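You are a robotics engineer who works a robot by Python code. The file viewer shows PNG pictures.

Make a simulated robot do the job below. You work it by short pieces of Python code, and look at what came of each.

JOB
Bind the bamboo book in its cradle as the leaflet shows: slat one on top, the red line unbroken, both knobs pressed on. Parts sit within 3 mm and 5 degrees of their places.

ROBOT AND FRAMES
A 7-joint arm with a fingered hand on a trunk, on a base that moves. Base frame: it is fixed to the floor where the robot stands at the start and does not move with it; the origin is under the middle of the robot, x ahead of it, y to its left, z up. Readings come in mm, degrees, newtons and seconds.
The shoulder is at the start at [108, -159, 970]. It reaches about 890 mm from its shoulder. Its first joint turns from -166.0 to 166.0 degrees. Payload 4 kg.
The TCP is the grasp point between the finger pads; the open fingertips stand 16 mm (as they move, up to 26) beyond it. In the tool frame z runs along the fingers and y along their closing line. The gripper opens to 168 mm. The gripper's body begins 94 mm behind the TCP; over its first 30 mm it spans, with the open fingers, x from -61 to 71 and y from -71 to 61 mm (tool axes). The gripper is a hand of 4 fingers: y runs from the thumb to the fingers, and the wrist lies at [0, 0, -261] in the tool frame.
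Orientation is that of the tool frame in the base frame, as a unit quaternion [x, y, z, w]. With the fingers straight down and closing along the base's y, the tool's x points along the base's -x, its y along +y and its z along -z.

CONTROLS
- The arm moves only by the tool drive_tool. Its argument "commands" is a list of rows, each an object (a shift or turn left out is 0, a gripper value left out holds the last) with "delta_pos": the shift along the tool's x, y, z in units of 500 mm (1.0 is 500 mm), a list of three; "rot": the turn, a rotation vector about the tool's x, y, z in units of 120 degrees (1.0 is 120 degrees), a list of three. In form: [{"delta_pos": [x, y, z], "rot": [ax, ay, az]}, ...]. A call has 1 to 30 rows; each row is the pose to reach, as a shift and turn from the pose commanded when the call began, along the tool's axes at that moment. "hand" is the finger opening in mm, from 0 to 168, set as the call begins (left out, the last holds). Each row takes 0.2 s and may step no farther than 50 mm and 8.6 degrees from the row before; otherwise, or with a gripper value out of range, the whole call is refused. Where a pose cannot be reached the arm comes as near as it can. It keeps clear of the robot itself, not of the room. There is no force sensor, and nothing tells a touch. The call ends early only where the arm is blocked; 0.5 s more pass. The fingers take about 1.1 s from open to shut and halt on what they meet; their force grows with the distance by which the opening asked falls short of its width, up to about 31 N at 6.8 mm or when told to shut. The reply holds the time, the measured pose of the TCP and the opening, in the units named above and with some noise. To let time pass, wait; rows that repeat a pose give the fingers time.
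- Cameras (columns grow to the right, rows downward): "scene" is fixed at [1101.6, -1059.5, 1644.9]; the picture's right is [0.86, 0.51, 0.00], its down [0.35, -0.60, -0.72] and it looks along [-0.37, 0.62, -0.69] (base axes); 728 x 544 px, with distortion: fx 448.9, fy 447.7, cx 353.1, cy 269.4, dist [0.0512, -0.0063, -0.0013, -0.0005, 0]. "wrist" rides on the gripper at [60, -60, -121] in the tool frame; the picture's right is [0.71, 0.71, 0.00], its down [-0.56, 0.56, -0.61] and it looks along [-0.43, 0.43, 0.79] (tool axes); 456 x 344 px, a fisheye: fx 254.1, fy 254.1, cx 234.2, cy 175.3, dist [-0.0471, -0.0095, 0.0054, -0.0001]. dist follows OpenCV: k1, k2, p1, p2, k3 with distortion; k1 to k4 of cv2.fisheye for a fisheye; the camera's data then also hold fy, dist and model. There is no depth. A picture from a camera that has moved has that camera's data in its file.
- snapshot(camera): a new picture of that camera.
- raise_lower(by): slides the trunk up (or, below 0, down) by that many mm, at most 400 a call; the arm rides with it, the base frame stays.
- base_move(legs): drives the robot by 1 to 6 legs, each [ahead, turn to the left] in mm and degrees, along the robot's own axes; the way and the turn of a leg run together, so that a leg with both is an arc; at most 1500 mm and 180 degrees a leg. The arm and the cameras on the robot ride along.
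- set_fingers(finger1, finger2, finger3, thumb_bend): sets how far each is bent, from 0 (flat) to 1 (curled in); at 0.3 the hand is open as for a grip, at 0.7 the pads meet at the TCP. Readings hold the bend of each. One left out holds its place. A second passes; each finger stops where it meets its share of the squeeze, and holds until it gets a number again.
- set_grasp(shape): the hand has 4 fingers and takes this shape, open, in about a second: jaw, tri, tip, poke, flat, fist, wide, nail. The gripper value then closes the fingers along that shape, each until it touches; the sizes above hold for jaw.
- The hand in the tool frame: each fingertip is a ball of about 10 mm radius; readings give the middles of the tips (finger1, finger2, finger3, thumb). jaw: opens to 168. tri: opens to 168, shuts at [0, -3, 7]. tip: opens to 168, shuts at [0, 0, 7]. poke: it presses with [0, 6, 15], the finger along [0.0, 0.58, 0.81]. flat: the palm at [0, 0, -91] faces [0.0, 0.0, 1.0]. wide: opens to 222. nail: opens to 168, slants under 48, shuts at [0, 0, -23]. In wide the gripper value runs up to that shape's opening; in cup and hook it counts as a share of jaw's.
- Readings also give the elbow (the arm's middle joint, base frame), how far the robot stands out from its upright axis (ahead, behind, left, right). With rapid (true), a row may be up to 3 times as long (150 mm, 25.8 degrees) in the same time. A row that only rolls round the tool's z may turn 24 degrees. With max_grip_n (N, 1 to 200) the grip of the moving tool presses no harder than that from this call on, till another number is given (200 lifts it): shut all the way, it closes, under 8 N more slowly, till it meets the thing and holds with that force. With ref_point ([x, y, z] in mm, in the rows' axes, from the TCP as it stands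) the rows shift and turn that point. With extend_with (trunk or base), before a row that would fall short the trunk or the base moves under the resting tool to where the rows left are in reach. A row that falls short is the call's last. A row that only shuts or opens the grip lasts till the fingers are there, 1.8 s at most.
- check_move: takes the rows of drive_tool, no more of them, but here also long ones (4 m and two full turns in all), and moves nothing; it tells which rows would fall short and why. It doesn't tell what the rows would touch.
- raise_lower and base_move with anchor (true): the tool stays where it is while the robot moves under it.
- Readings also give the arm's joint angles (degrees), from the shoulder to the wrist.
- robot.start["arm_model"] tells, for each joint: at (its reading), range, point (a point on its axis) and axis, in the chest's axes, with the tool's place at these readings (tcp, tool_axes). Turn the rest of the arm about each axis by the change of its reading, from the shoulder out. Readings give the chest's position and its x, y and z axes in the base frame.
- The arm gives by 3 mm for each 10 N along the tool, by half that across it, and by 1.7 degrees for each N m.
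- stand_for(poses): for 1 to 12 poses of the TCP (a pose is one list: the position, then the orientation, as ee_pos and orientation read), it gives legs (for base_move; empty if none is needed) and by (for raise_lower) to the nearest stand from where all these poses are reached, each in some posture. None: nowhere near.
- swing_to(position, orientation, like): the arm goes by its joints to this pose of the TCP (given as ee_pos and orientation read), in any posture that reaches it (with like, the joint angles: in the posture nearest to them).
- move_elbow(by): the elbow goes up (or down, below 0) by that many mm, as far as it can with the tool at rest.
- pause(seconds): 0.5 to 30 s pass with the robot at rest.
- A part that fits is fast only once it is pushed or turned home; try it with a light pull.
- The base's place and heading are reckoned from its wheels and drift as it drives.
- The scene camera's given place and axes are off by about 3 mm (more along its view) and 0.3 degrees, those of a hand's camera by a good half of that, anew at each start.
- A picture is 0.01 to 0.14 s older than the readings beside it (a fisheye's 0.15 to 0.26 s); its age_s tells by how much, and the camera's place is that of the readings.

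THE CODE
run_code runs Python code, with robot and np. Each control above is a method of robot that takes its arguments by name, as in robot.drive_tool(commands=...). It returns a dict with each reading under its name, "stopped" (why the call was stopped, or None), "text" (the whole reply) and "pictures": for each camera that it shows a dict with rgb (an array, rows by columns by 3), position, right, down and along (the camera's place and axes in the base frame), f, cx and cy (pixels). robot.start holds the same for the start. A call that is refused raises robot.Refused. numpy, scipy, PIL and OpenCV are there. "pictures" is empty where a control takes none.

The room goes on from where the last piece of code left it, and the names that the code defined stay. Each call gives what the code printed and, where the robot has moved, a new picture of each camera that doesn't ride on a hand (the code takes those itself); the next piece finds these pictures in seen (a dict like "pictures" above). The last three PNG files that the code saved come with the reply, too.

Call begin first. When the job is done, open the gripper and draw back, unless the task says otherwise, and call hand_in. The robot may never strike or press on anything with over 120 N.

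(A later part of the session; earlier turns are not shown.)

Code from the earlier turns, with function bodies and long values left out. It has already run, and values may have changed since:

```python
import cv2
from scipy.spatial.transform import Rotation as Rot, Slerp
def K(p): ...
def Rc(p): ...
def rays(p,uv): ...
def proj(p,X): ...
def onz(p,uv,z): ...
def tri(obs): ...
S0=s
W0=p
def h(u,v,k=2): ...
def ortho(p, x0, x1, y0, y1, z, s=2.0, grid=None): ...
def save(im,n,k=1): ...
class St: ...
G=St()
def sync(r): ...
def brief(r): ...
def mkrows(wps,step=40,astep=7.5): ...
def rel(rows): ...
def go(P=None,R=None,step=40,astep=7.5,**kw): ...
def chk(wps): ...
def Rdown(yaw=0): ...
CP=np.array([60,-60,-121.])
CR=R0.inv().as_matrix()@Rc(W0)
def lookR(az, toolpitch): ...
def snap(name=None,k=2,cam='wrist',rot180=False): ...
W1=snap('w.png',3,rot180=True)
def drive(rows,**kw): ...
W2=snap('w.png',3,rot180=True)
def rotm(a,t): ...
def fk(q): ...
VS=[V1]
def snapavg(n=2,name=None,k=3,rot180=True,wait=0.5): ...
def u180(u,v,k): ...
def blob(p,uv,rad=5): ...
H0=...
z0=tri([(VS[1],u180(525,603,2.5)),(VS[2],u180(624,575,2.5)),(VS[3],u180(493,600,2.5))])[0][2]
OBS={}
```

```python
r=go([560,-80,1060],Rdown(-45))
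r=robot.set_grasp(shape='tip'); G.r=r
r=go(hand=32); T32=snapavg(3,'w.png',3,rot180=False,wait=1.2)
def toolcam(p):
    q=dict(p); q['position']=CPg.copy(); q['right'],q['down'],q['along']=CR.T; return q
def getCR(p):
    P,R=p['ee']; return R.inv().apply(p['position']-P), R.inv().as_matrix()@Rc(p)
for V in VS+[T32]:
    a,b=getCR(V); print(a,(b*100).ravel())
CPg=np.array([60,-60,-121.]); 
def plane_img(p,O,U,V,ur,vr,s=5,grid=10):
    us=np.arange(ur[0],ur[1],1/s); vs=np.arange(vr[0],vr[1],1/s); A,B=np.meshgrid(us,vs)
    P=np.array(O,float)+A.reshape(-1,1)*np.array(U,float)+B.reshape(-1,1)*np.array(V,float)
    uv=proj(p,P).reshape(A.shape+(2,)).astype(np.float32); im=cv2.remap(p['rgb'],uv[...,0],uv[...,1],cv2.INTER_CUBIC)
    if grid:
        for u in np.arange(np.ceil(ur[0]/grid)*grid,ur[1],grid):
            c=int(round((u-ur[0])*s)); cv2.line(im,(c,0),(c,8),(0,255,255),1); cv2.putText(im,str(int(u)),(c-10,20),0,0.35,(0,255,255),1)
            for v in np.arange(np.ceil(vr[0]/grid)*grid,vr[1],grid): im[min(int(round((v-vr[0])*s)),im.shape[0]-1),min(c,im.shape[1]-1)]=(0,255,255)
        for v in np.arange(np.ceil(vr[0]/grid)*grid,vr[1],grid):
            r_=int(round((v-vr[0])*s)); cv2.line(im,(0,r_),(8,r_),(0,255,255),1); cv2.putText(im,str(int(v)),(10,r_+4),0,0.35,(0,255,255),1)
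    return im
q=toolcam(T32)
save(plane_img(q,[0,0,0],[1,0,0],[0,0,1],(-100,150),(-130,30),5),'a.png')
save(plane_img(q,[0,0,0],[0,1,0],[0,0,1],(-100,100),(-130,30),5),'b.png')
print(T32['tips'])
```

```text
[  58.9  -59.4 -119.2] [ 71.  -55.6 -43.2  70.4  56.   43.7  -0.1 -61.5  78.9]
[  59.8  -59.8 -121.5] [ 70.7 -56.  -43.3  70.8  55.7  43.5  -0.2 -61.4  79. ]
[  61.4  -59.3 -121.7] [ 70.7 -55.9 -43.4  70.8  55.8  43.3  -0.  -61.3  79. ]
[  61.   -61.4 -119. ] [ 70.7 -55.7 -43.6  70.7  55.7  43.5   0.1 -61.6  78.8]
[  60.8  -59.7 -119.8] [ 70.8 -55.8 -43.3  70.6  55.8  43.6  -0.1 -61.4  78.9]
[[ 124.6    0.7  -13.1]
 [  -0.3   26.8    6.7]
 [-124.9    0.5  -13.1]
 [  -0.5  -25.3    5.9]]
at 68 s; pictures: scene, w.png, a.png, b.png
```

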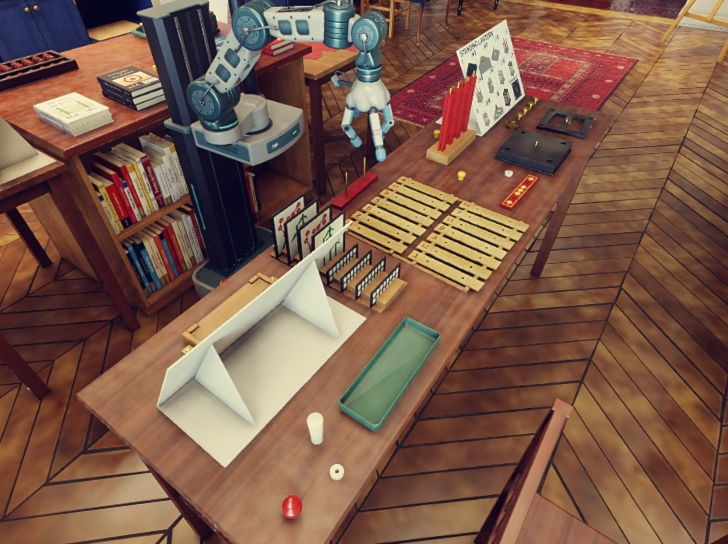

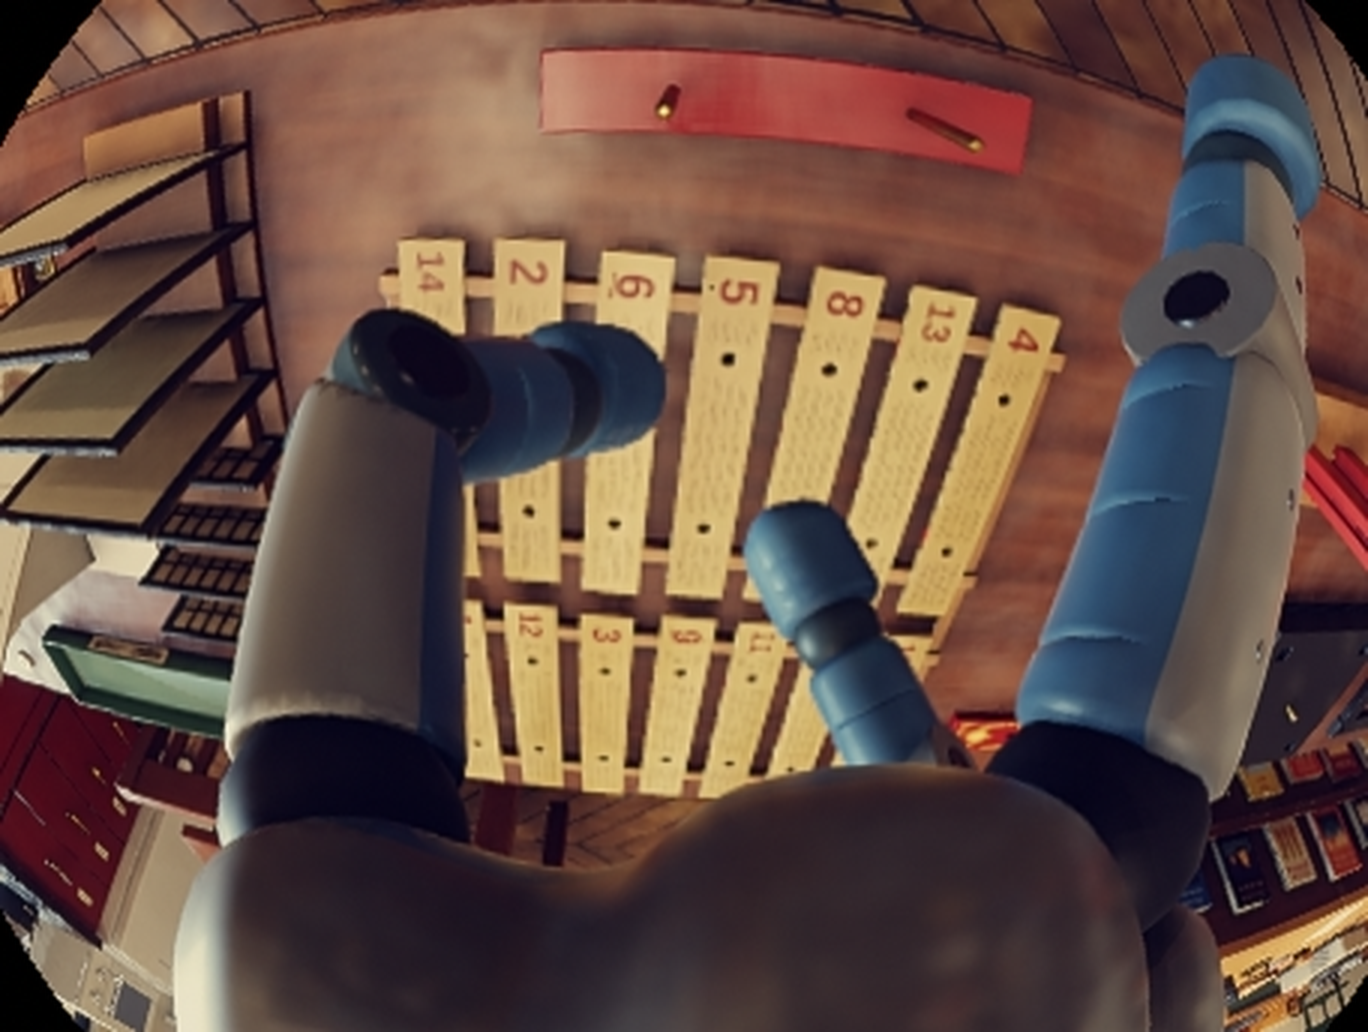

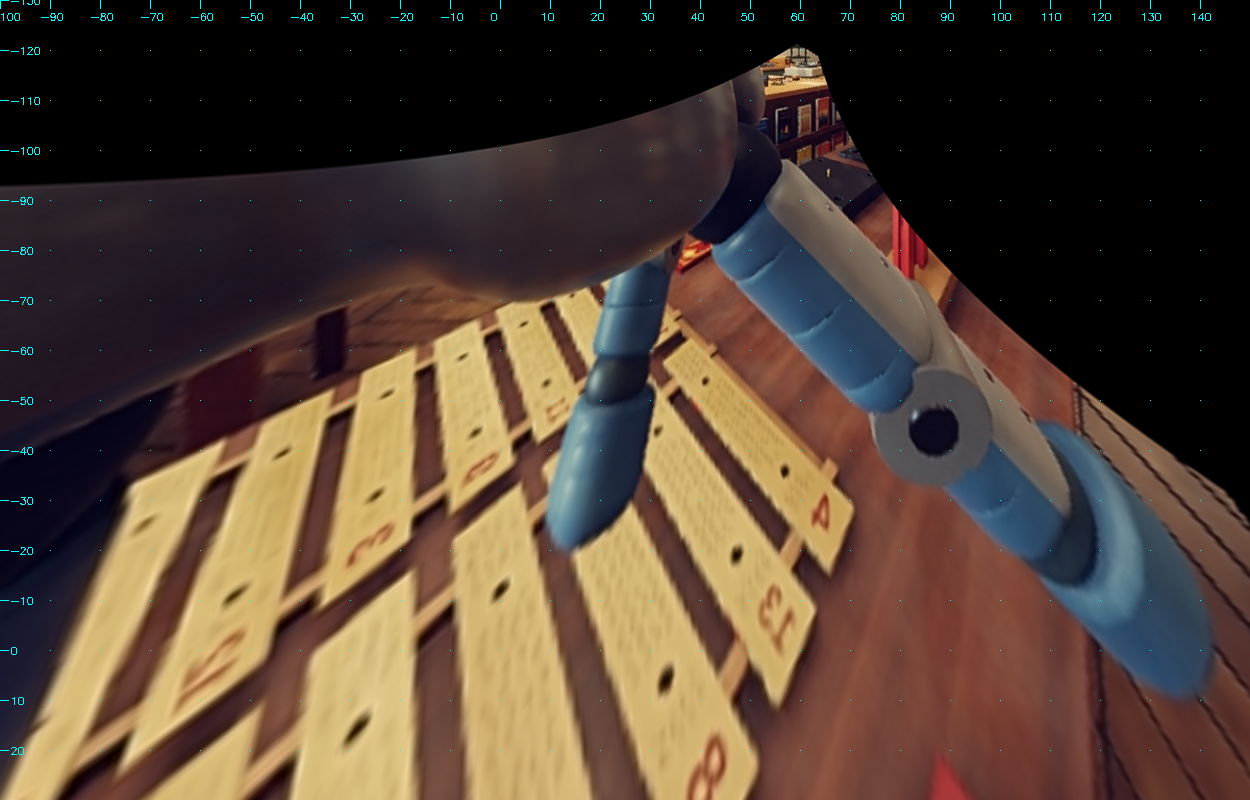

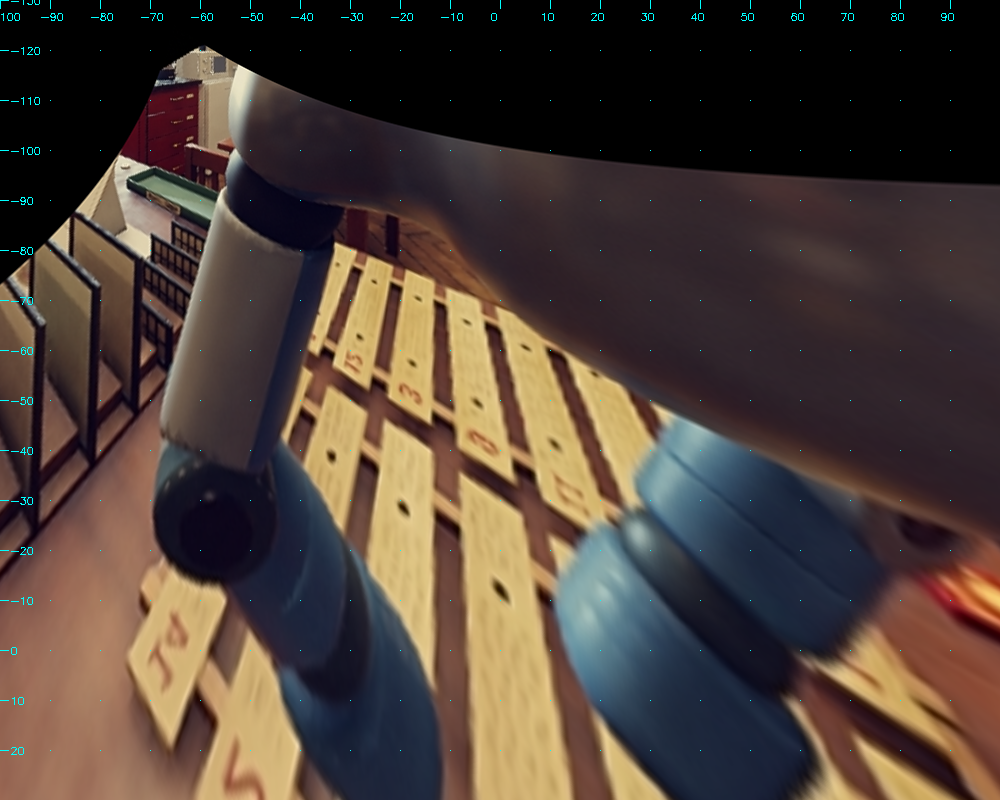

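```python
CR=np.mean([getCR(V)[1] for V in VS+[T32,W0,W1]],0); u,_,vt=np.linalg.svd(CR); CR=u@vt; print(CR*1000)
a=np.array([-60,60,110.]); a/=np.linalg.norm(a); print(a*1000)
def campose(p):
    R=Rot.from_matrix(Rc(p)@CR.T); return p['position']-R.apply(CPg),R
for V in VS+[T32]:
    P,R=campose(V); print(P-V['cmd'][0], V['ee'][0]-V['cmd'][0], np.degrees((R*V['cmd'][1].inv()).as_rotvec()).round(2).tolist(),np.degrees((V['ee'][1]*V['cmd'][1].inv()).as_rotvec()).round(2).tolist())
def sweep(pa,pb,x0,x1,y0,y1,zs,s=1.5):
    out=[]
    for z in zs:
        A=ortho(pa,x0,x1,y0,y1,z,s).astype(np.float32).mean(2); B=ortho(pb,x0,x1,y0,y1,z,s).astype(np.float32).mean(2)
        f=lambda I: cv2.GaussianBlur(I,(0,0),1.2*s)-cv2.GaussianBlur(I,(0,0),5*s)
        out.append(np.corrcoef(f(A).ravel(),f(B).ravel())[0,1])
    return np.array(out)
zs=np.arange(840,862,1.)
for pa,pb in [(VS[1],VS[2]),(VS[1],VS[3]),(VS[2],VS[3]),(VS[0],VS[2])]:
    c=sweep(pa,pb,535,565,-130,-10,zs); print(zs[c.argmax()],(c*100).round())
print('rail end',tri([(VS[1],u180(846,664,2.5)),(VS[2],u180(788,379,2.5))]),tri([(VS[1],u180(219,587,2.5)),(VS[3],u180(400,376,2.5))]))
```

```text
Traceback (most recent call last):
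  File "code19", line 2, in <module>
    CR=np.mean([getCR(V)[1] for V in VS+[T32,W0,W1]],0); u,_,vt=np.linalg.svd(CR); CR=u@vt; print(CR*1000)
                ~~~~~^^^
  File "code18", line 8, in getCR
    P,R=p['ee']; return R.inv().apply(p['position']-P), R.inv().as_matrix()@Rc(p)
        ~^^^^^^
KeyError: 'ee'
at 68 s; pictures: none, as the robot has not moved
```

```python
CR=np.mean([getCR(V)[1] for V in VS+[T32,W1]],0); u,_,vt=np.linalg.svd(CR); CR=u@vt; print(CR*1000)
a=np.array([-60,60,110.]); a/=np.linalg.norm(a); print(a*1000)
def campose(p):
    R=Rot.from_matrix(Rc(p)@CR.T); return p['position']-R.apply(CPg),R
for V in VS+[T32]:
    P,R=campose(V); print(P-V['cmd'][0], V['ee'][0]-V['cmd'][0], np.degrees((R*V['cmd'][1].inv()).as_rotvec()).round(2).tolist(),np.degrees((V['ee'][1]*V['cmd'][1].inv()).as_rotvec()).round(2).tolist())
def sweep(pa,pb,x0,x1,y0,y1,zs,s=1.5):
    out=[]
    for z in zs:
        A=ortho(pa,x0,x1,y0,y1,z,s).astype(np.float32).mean(2); B=ortho(pb,x0,x1,y0,y1,z,s).astype(np.float32).mean(2)
        f=lambda I: cv2.GaussianBlur(I,(0,0),1.2*s)-cv2.GaussianBlur(I,(0,0),5*s)
        out.append(np.corrcoef(f(A).ravel(),f(B).ravel())[0,1])
    return np.array(out)
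zs=np.arange(840,862,1.)
for pa,pb in [(VS[1],VS[2]),(VS[1],VS[3]),(VS[2],VS[3]),(VS[0],VS[2])]:
    c=sweep(pa,pb,535,565,-130,-10,zs); print(zs[c.argmax()],(c*100).round())
print('rail end',tri([(VS[1],u180(846,664,2.5)),(VS[2],u180(788,379,2.5))]),tri([(VS[1],u180(219,587,2.5)),(VS[3],u180(400,376,2.5))]))
```

```text
[[ 707.4 -557.9 -434. ]
 [ 706.8  557.8  435.1]
 [  -0.6 -614.5  788.9]]
[-431.9  431.9  791.8]
[-0.3  1.   1.5] [-1.5  1.   3.4] [-0.09, 0.04, 0.29] [-0.11, 0.04, 0.08]
[-2.2 -0.5  3.5] [-2.3 -0.5  3.1] [-0.07, 0.01, 0.12] [-0.15, -0.06, 0.18]
[-0.1  1.7  1. ] [-1.   0.5  0.5] [0.02, -0.25, -0.01] [-0.06, -0.32, 0.05]
[-1.2  0.4  1.3] [-1.1  1.9  3.1] [0.2, -0.22, 0.24] [0.13, -0.09, 0.28]
[-1.1  1.5  1.7] [-0.8  0.6  2.9] [0.17, -0.3, 0.11] [0.12, -0.3, 0.08]
852.0 [43. 47. 52. 56. 60. 64. 68. 72. 75. 78. 80. 81. 81. 80. 78. 76. 73. 69. 65. 61. 56. 52.]
854.0 [26. 30. 35. 40. 45. 50. 55. 60. 65. 69. 73. 76. 78. 80. 80. 80. 79. 76. 73. 69. 64. 59.]
851.0 [78. 79. 80. 80. 80. 81. 81. 82. 83. 84. 84. 85. 85. 84. 83. 82. 81. 80. 79. 79. 78. 78.]
853.0 [ 8. 10. 12. 15. 18. 21. 24. 28. 33. 38. 43. 48. 51. 53. 53. 50. 45. 39. 33. 27. 22. 17.]
rail end (array([ 580.4, -222.1,  871.8]), [2.38, 2.38]) (array([626.7, 105.5, 857.4]), [0.59, 0.59])
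at 68 s; pictures: none, as the robot has not moved
```

```python
from scipy.optimize import least_squares
def corr(p,x):
    q=dict(p); P,R=campose(p); Rm=R.as_matrix()
    q['position']=p['position']+Rm@x[:3]; M=Rm@Rot.from_rotvec(np.radians(x[3:6])).as_matrix()@CR
    q['right'],q['down'],q['along']=M.T; return q
keys=[k for k in OBS if len(OBS[k])>=3]
X0=np.array([tri([(VS[i],b) for i,b in OBS[k]])[0] for k in keys])
def res(x):
    Q=[corr(V,x[:6]) for V in VS]; X=x[6:].reshape(-1,3); r=[]
    for k,Xk in zip(keys,X):
        for i,b in OBS[k]: r+=list(proj(Q[i],Xk)[0]-b)
    return np.r_[r,x[:3]*0.15,x[3:6]*1.2]
x0=np.r_[np.zeros(6),X0.ravel()]; print(res(x0).std())
s_=least_squares(res,x0); print(s_.x[:6].round(2).tolist(),res(s_.x).std())
Q=[corr(V,s_.x[:6]) for V in VS]
for i in range(4):
    e=np.array([proj(Q[i],Xk)[0]-b for k,Xk in zip(keys,s_.x[6:].reshape(-1,3)) for j,b in OBS[k] if j==i]); print(i,e.mean(0).round(2).tolist(),e.std(0).round(2).tolist())
XX=dict(zip(keys,s_.x[6:].reshape(-1,3)))
print([ (n,round(np.linalg.norm(XX[n,0]-XX[n,1]),1),round(XX[n,0][2],1),round(XX[n,1][2],1)) for n in range(1,15) if (n,1) in XX and (n,0) in XX])
```

```text
0.20106092985380328
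[-0.61, -0.65, -0.1, 0.1, 0.23, -0.14] 0.1635743477263807
0 [-0.05, -0.02] [0.14, 0.14]
1 [0.26, -0.09] [0.09, 0.08]
2 [-0.08, 0.13] [0.07, 0.1]
3 [-0.18, -0.02] [0.07, 0.08]
[(1, np.float64(99.7), np.float64(861.6), np.float64(861.8)), (2, np.float64(99.5), np.float64(862.9), np.float64(862.8)), (4, np.float64(100.0), np.float64(861.7), np.float64(861.2)), (5, np.float64(99.6), np.float64(862.4), np.float64(862.2)), (6, np.float64(100.1), np.float64(862.5), np.float64(861.7)), (8, np.float64(99.8), np.float64(861.8), np.float64(861.9)), (12, np.float64(100.3), np.float64(861.3), np.float64(861.1)), (13, np.float64(99.9), np.float64(861.9), np.float64(861.5)), (14, np.float64(99.3), np.float64(862.8), np.float64(862.5))]
at 68 s; pictures: none, as the robot has not moved
```

```python
HE=s_.x[:6].copy()
print('panel tops',[tri([(S0,h(*a)),(W0,h(*b))]) for a,b in [((610,388),(387,345)),((543,432),(280,258))]])
r=go([480,-150,1110],Rdown(-45),hand=168)
r=robot.base_move(legs=[[170,0]]); sync(r); print(r['text'])
```

```text
panel tops [(array([ 464.4, -292.2,  940.9]), [38.7, 38.7]), (array([ 445.6, -401.1,  947.8]), [25.83, 25.83])]
t: 70.6
ee_pos: [650.8, -148.6, 1111.9]
orientation: [0.384, 0.923, 0.002, 0.002]
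width: 167.7
shape: tip
bend: [0.04, 0.3, 0.04, 0.3]
fingertips: [[124.6, 0.7, -13.1], [-0.5, 92.4, 7.1], [-124.9, 0.5, -13.1], [-0.1, -94.1, 6.0]]
joint angles: [89.1, -90.7, 21.0, 69.7, -5.0, 89.2, -38.5]
elbow: [362.0, -163.8, 1338.8]
trunk travel left (down, up): [-592.0, -2.0]
robot x, y, heading: [173.6, 2.6, -0.3]
stands out: [581.0, 255.0, 267.0, 267.0]
chest position: [172.8, 0.0, 1108.0]
chest axes: [[1.0, -0.0028, 0.0002], [0.0028, 1.0, 0.0], [-0.0002, 0.0, 1.0]]
at 71 s; pictures: scene
```

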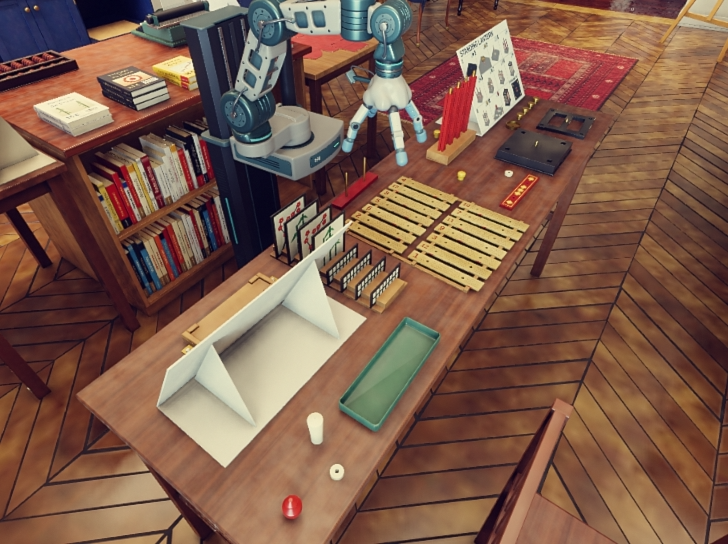

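```python
r=robot.set_grasp(shape='wide'); G.r=r
r=go([480,-330,1110],Rdown(-80)); A0=snapavg(2,'w0.png',2.5); print(brief(G.r))
R1=lookR(-52,22); cam=np.array([420,-470,1130.]); P1=cam-R1.apply(CP); print(P1)
print(chk([(P1,R1)]))
```

```text
t=74.6 pos=[480.8, -330.0, 1113.5] q=[0.641, 0.767, -0.003, -0.001] w=222.0 stop=None J=[113.4, -85.2, 8.1, 86.9, 4.3, 85.1, -42.8]
[ 496.3 -567.7 1049.6]
every row is in reach
fingertips at the last pose, as now bent (base frame): [[512.0, -449.0, 1030.0], [610.0, -575.0, 1094.0], [475.0, -682.0, 1095.0], [377.0, -556.0, 1031.0]]
at 75 s; pictures: scene, w0.png
```

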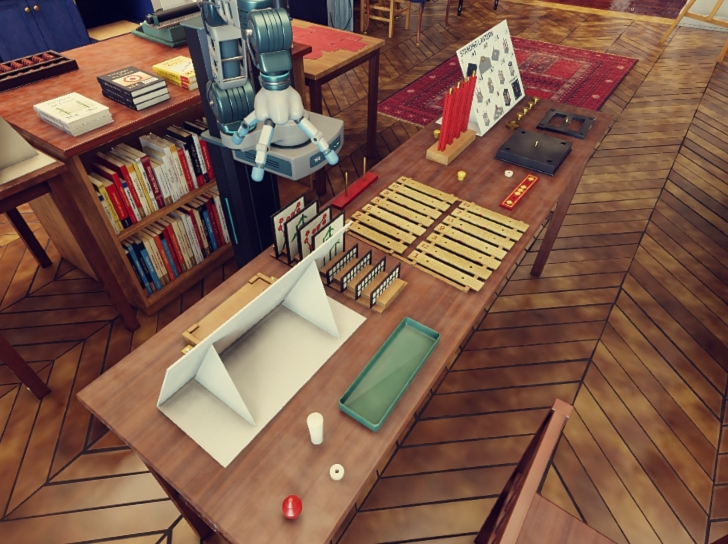

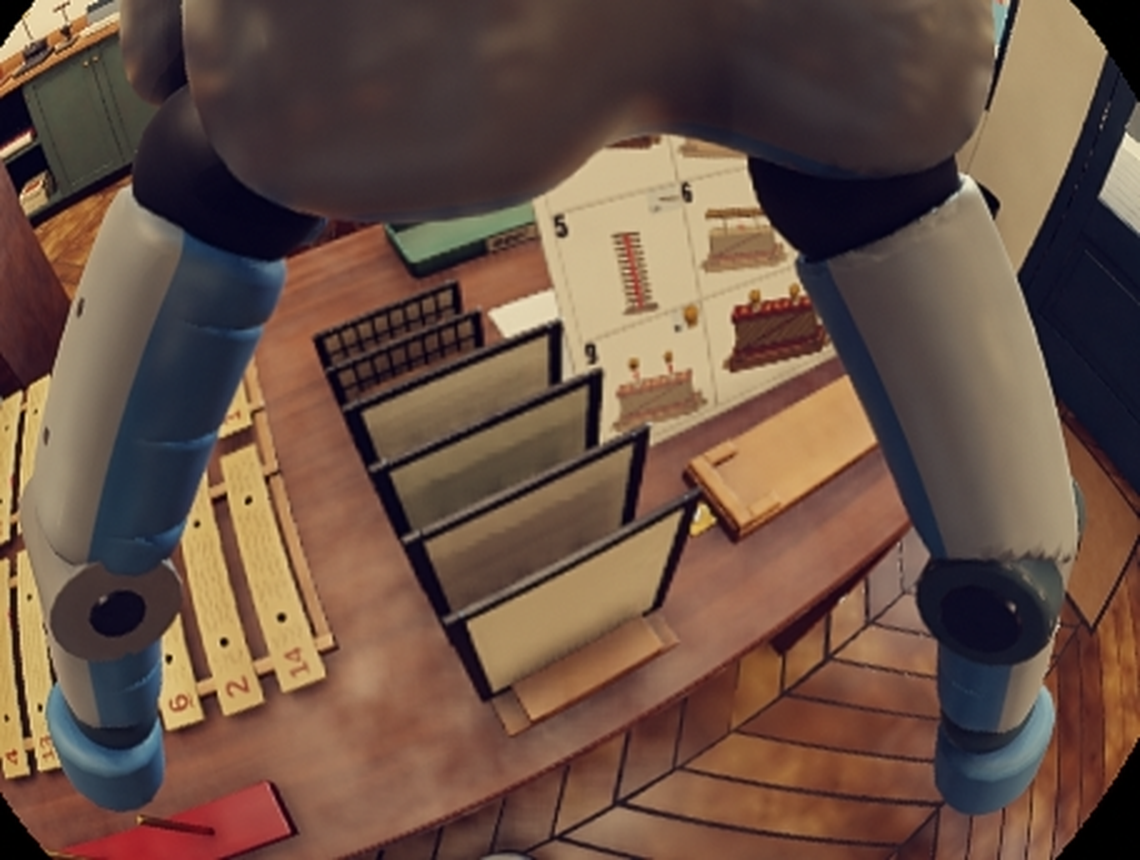

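```python
pp=[tri([(S0,h(*a)),(A0,u180(*b,2.5))]) for a,b in [((611,388),(446,621)),((543,432),(700,490)),((690,424),(343,407)),((625,467),(562,322))]]
print(pp)
if max(p_[0][2] for p_ in pp)<1010:
    r=drive(mkrows([(P1+[0,0,50],R1),(P1,R1)])); A1=snapavg(3,'w0.png',3); print(brief(G.r))
```

```text
[(array([ 505.8, -295.9,  990.6]), [0.12, 0.12]), (array([ 493.1, -419. ,  995.6]), [1.02, 1.02]), (array([ 632.5, -307.6,  990.6]), [1.44, 1.44]), (array([ 615.2, -427.7,  998.2]), [2.75, 2.75])]
t=77.6 pos=[495.9, -567.7, 1052.0] q=[0.734, 0.652, -0.013, 0.187] w=222.0 stop=None J=[114.7, -63.9, 26.7, 76.5, 0.9, 55.1, -45.0]
at 78 s; pictures: scene, w0.png
```

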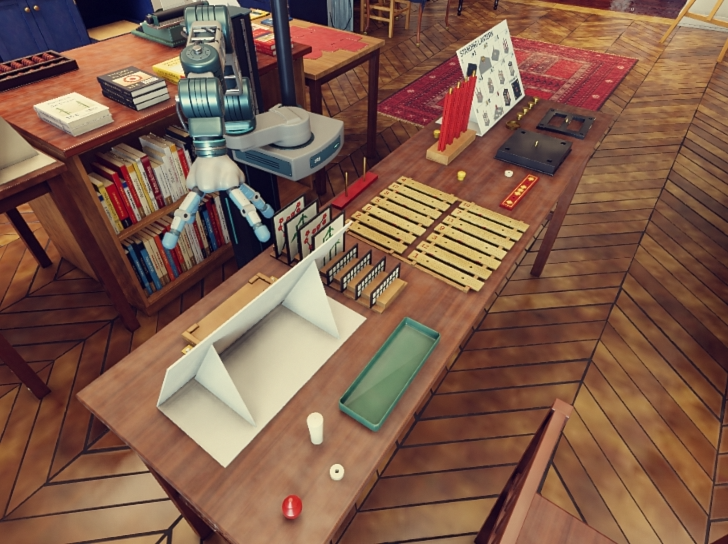

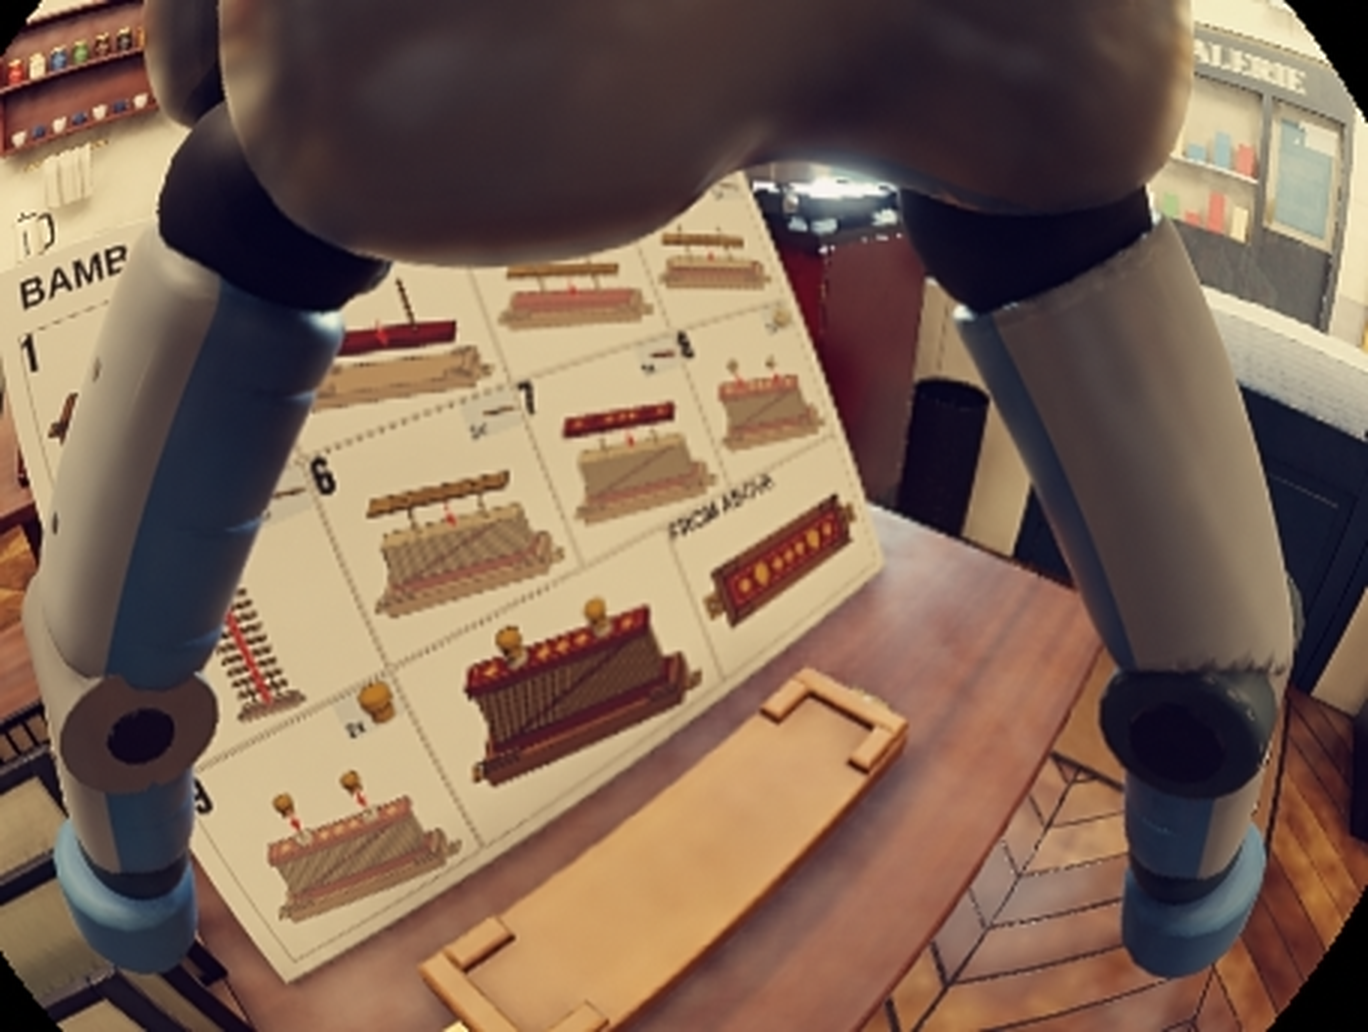

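```python
bl=tri([(A1,u180(287,981,3)),(W2,u180(373,787,3))]); br=tri([(A1,u180(884,566,3)),(S0,h(313,812))]); tl=tri([(S0,h(700,445)),(VS[0],u180(1308,167,3))]); print(bl,br,tl)
U=br[0]-bl[0]; U/=np.linalg.norm(U); Vv=bl[0]-tl[0]; Vv-=U*(Vv@U); print(np.linalg.norm(Vv)); Vv/=np.linalg.norm(Vv); Nn=np.cross(Vv,U); print(U*100,Vv*100,Nn*100)
LF=(bl[0],U,Vv,Nn)
for az,tp,cam in [(-35,35,[480,-620,1120]),(-42,35,[500,-600,1120]),(-42,38,[480,-590,1130])]:
    R1=lookR(az,tp); cam=np.array(cam,float); P1=cam-R1.apply(CP); print(P1,((P1+R1.apply(G.r['fingertips']))-bl[0])@Nn)
    print(chk([(P1,R1)]))
```

```text
(array([ 596.7, -451.6,  853.6]), [1.3, 1.3]) (array([ 550. , -867.9,  853.6]), [0.14, 0.14]) (array([ 746.8, -471.3, 1112.5]), [2.05, 2.05])
299.86601752938464
[-11.1 -99.4   0. ] [-50.2   5.6 -86.3] [-85.8   9.6  50.5]
[ 593.8 -699.7 1069.6] [ 89.8  33.7 103.4 161.7]
every row is in reach
fingertips at the last pose, as now bent (base frame): [[580.0, -586.0, 1032.0], [695.0, -667.0, 1130.0], [598.0, -808.0, 1131.0], [482.0, -727.0, 1033.0]]
[ 603.2 -692.9 1069.6] [ 70.3  22.2 107.2 157.6]
every row is in reach
fingertips at the last pose, as now bent (base frame): [[604.0, -578.0, 1032.0], [708.0, -672.0, 1130.0], [594.0, -801.0, 1131.0], [489.0, -706.0, 1032.0]]
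[ 585.1 -684.6 1086.9] [ 91.9  51.2 136.2 179.2]
every row is in reach
fingertips at the last pose, as now bent (base frame): [[587.0, -571.0, 1045.0], [688.0, -662.0, 1151.0], [574.0, -790.0, 1151.0], [473.0, -700.0, 1046.0]]
at 78 s; pictures: scene
```

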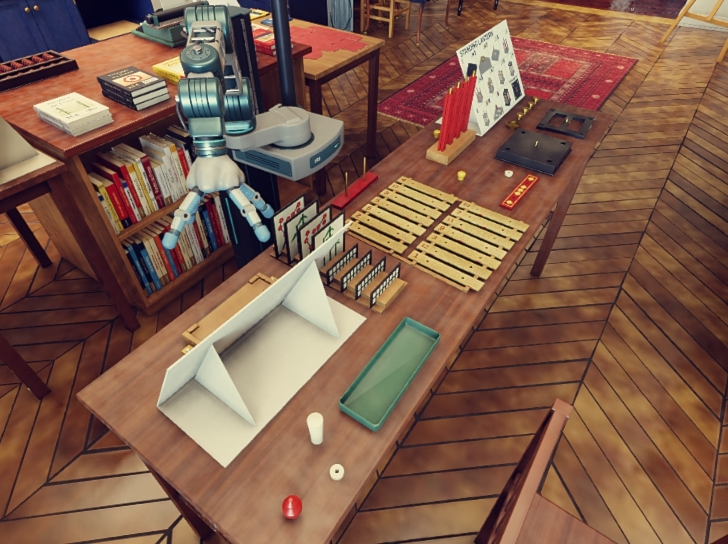

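```python
r=go(P1,R1); A2=snapavg(4,'w0.png',3); print(brief(G.r))
save(plane_img(A2,LF[0],LF[1],LF[2],(100,430),(-310,5),4,None),'l.png')
```

```text
t=79.4 pos=[585.0, -684.7, 1089.1] q=[0.651, 0.686, 0.009, 0.326] w=222.0 stop=None J=[101.9, -42.4, 44.5, 47.7, -17.0, 49.9, -46.0]
at 79 s; pictures: scene, w0.png, l.png
```

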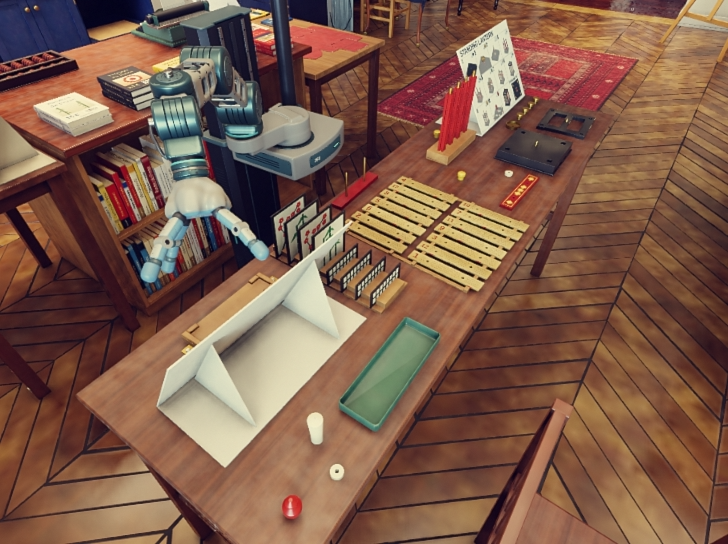

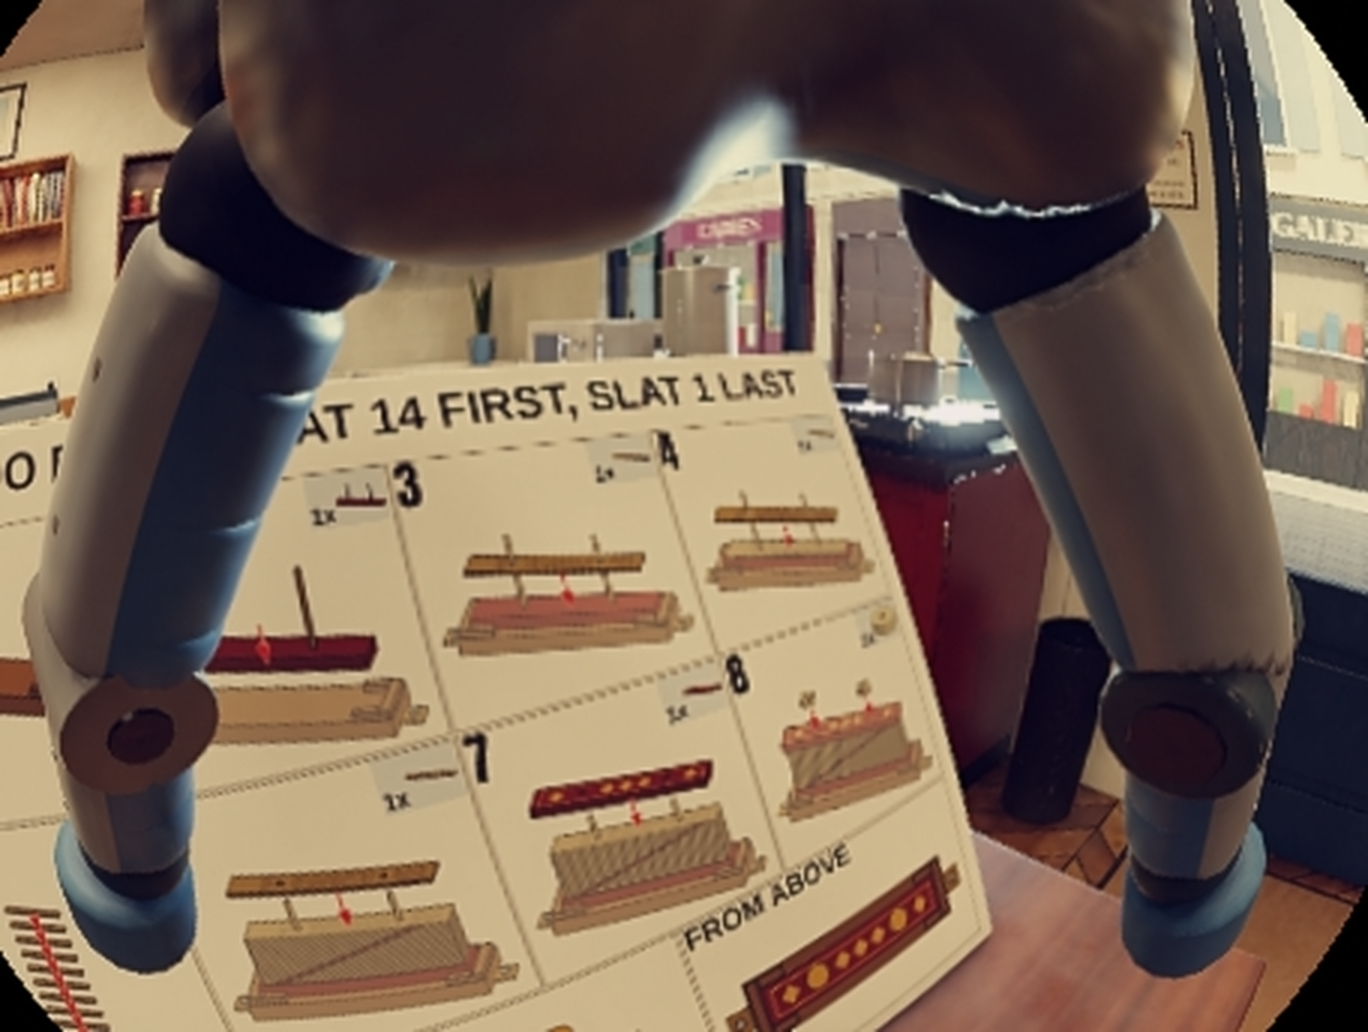

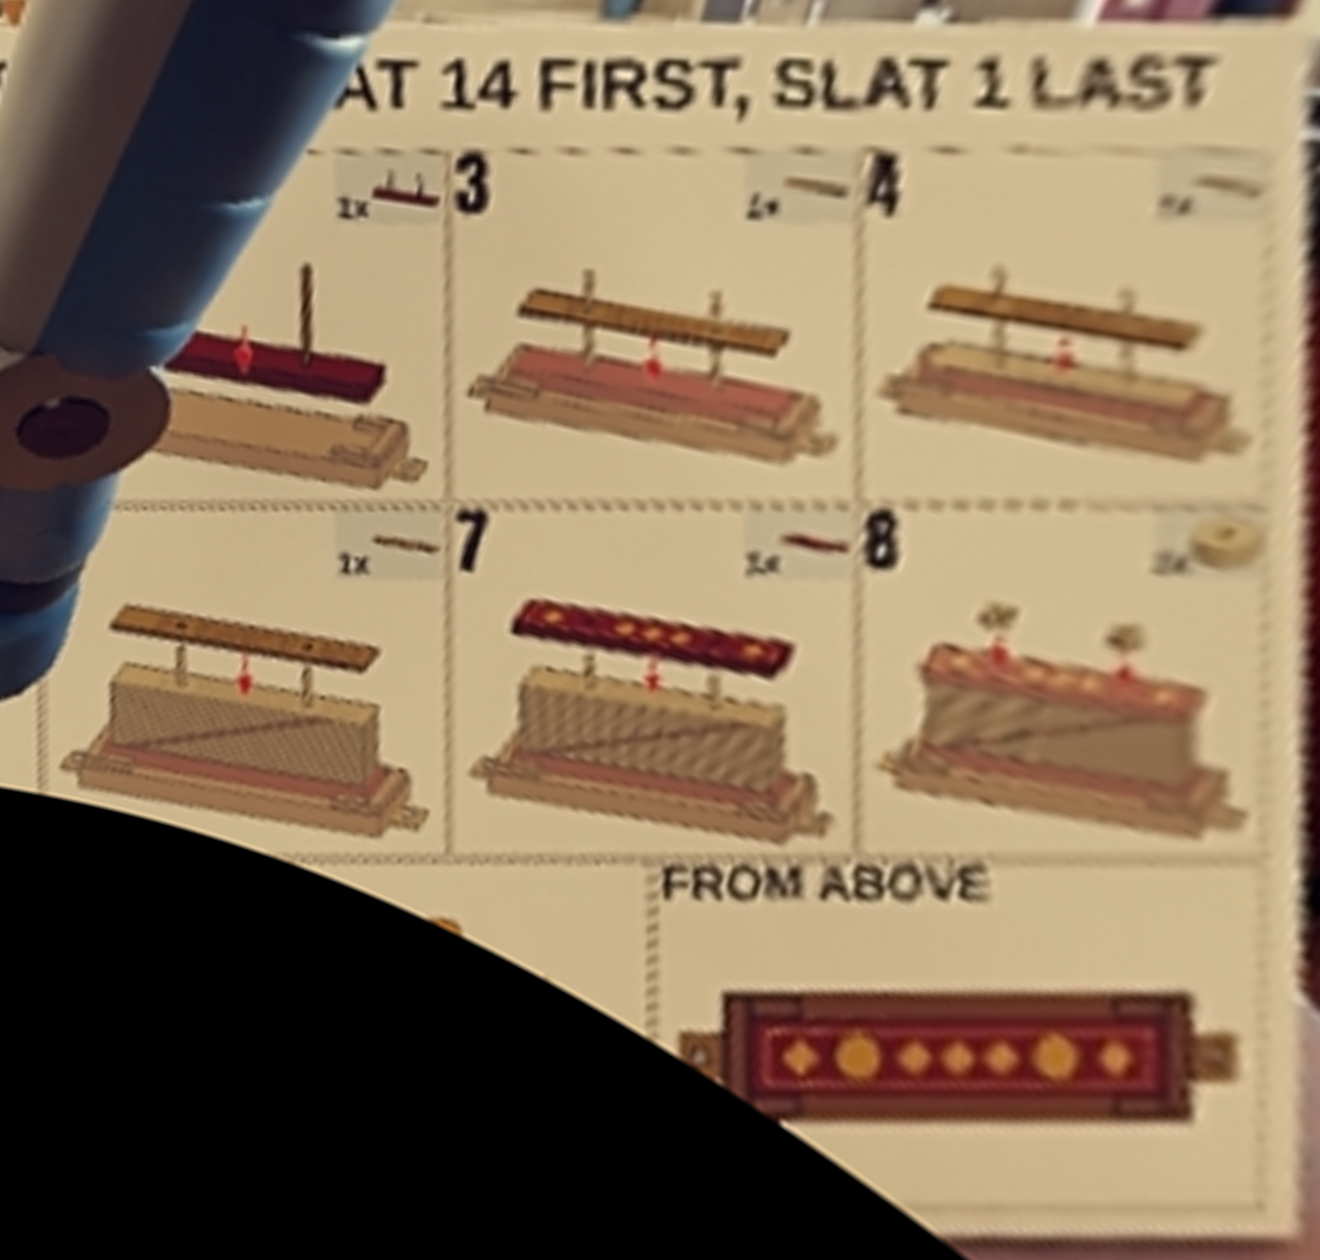

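```python
def snapc(n=2,name=None,k=3,rot180=True,wait=0.5):
    p=snapavg(n,name,k,rot180,wait); p['raw']={k_:p[k_].copy() for k_ in ('position','right','down','along')}
    p['tcp']=campose(p); q=corr(p,HE); return q
CV=[]
r=go([490,-590,1060],Rdown(-90))
for i,(P,yaw) in enumerate([([480,-600,985],-50),([470,-590,975],-140),([450,-600,975],130-360)]):
    r=go(P,Rdown(yaw)); 
    if not G.ok: break
    V=snapc(2,f'w{i}.png',2.5); CV.append(V); print(brief(G.r))
```

```text
t=83.4 pos=[478.9, -600.5, 988.1] q=[0.423, 0.906, -0.001, -0.003] w=222.0 stop=None J=[78.7, -7.0, 59.0, 30.9, -67.6, 90.4, -44.2]
t=86.8 pos=[470.0, -590.9, 977.1] q=[0.939, 0.345, -0.001, 0.001] w=222.0 stop=None J=[100.1, -35.1, 61.5, 28.3, -57.6, 90.3, 42.1]
t=90.2 pos=[450.1, -601.9, 978.5] q=[0.907, -0.42, 0.0, -0.001] w=222.0 stop=None J=[112.4, -51.7, 60.8, 29.4, -21.8, 89.8, 100.6]
at 90 s; pictures: scene, w0.png, w1.png, w2.png
```

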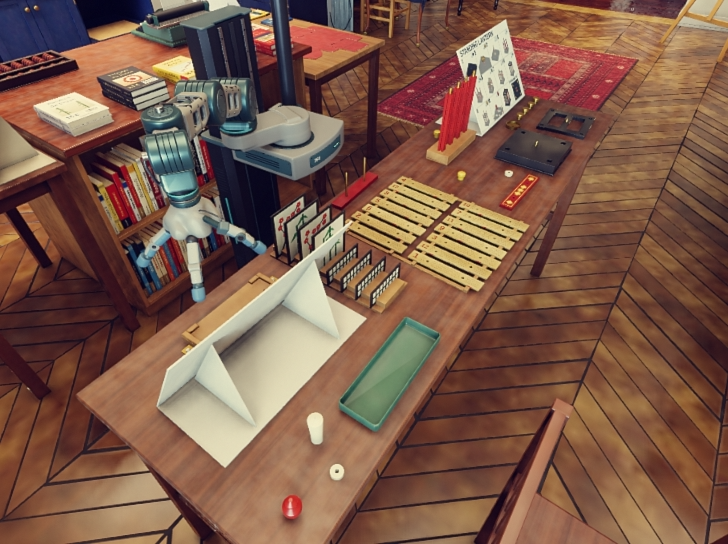

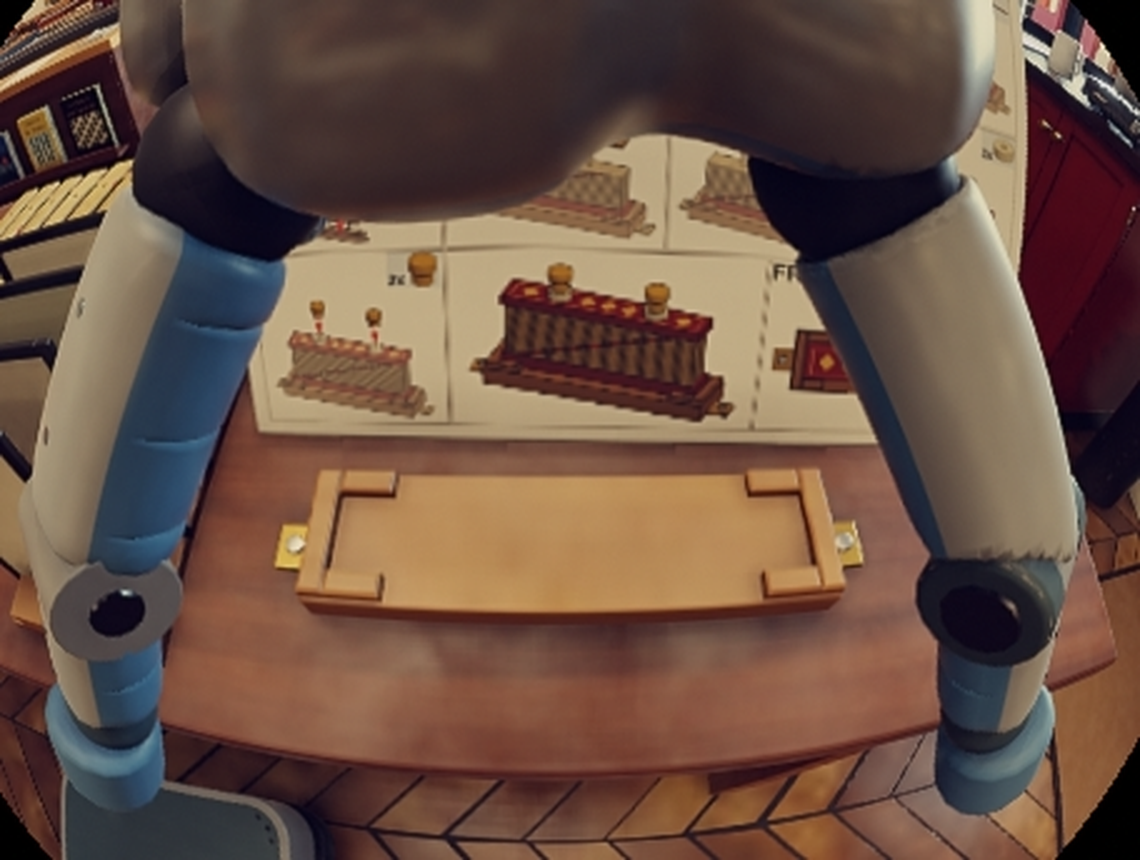

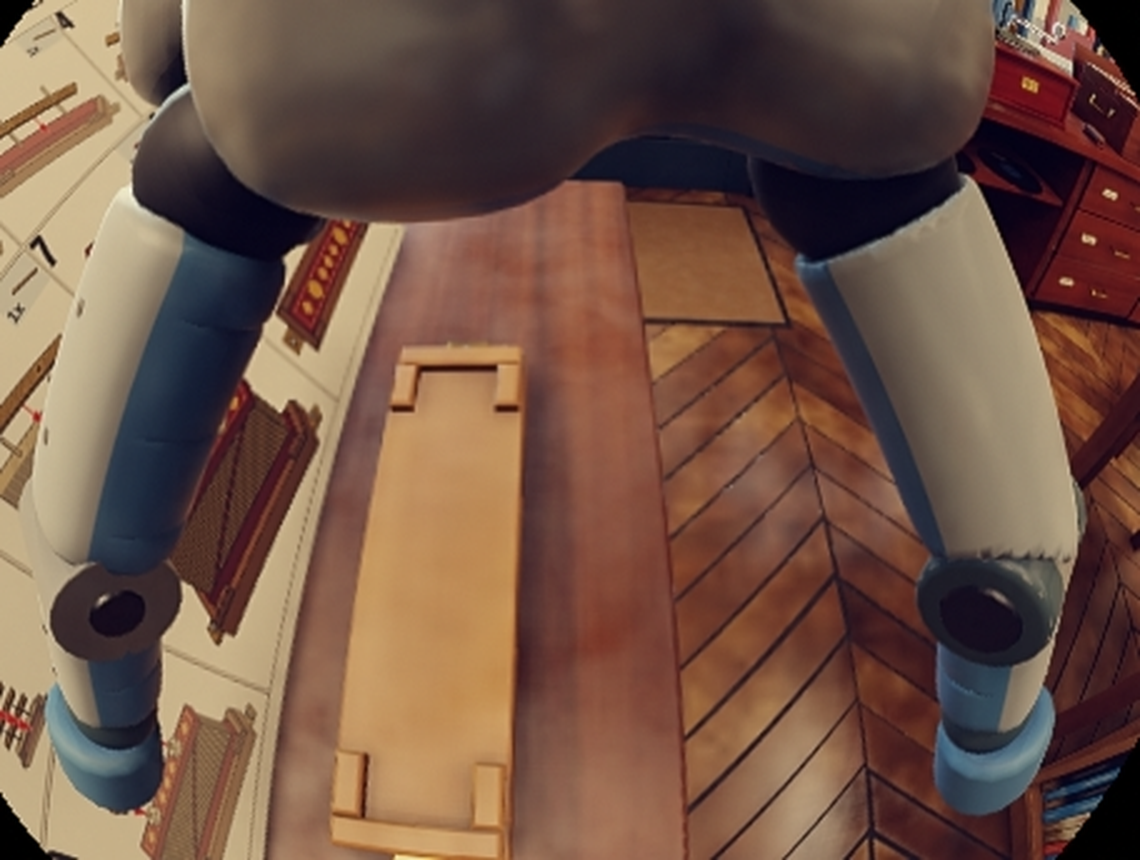

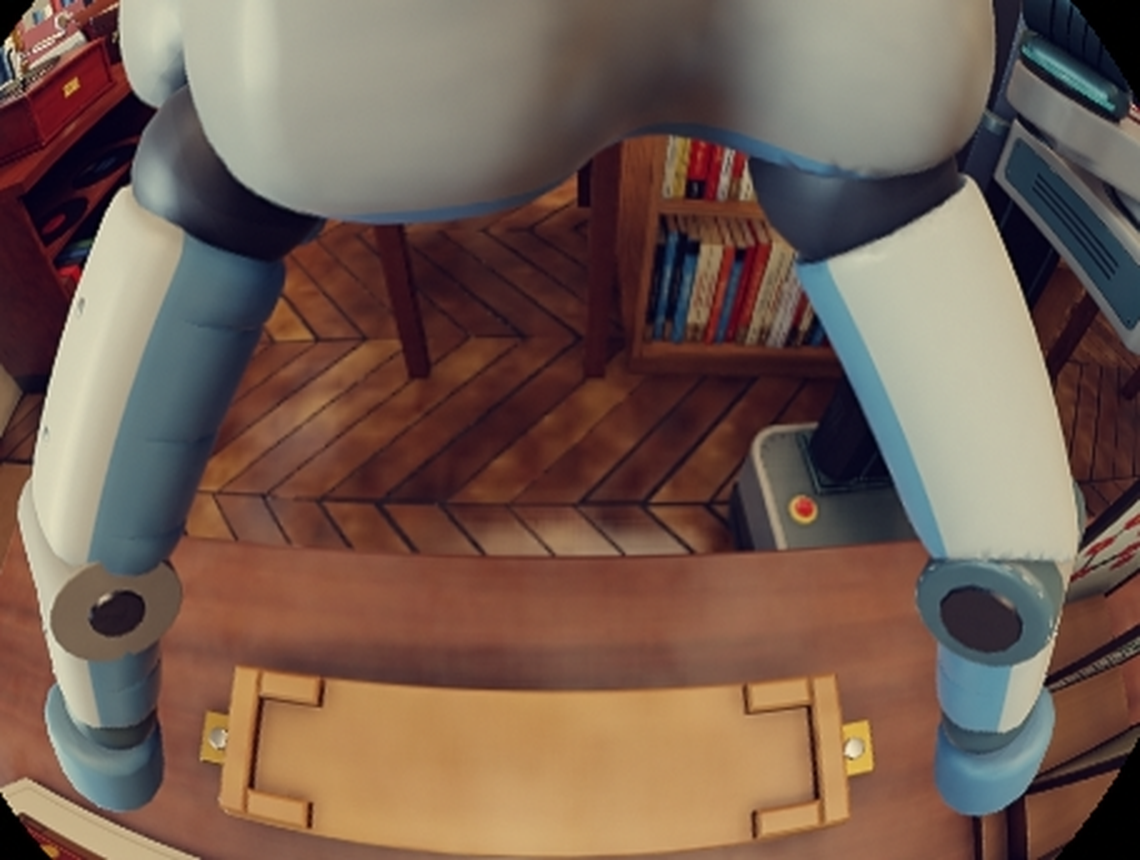

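```python
a,b,c=CV
for nm,o in dict(farL=[(a,(320,470)),(b,(332,842)),(c,(849,818))],farR=[(a,(819,470)),(b,(402,347)),(c,(219,806))],nearL=[(a,(297,593)),(c,(835,675))],nearR=[(a,(847,589)),(b,(522,347)),(c,(237,667))],
   scrL=[(a,(295,545)),(c,(854,747))],scrR=[(a,(846,541)),(c,(218,738))],
   footFL=[(a,(394,496)),(b,(367,752)),(c,(753,812))],footFR=[(a,(749,494)),(b,(414,411)),(c,(312,801))]).items():
    print(nm,tri([(p_,u180(*uv,2.5)) for p_,uv in o]))
save(np.vstack([ortho(V,450,560,-750,-470,872,4,10) for V in CV]),'o.png')
```

```text
farL (array([ 555.2, -500.3,  873.6]), [1.03, 1.09, 0.39])
farR (array([ 535.8, -734.2,  872.1]), [0.53, 0.73, 0.36])
nearL (array([ 495.4, -494.8,  871.6]), [0.98, 0.98])
nearR (array([ 474.8, -730.1,  870.1]), [0.76, 1.01, 0.28])
scrL (array([ 526.3, -484.9,  856.3]), [0.77, 0.77])
scrR (array([ 504.7, -745.5,  855.7]), [0.33, 0.33])
footFL (array([ 542.1, -536.5,  869.6]), [0.54, 0.79, 0.71])
footFR (array([ 528.2, -695.5,  868.6]), [1.64, 1.73, 0.26])
at 90 s; pictures: o.png
```

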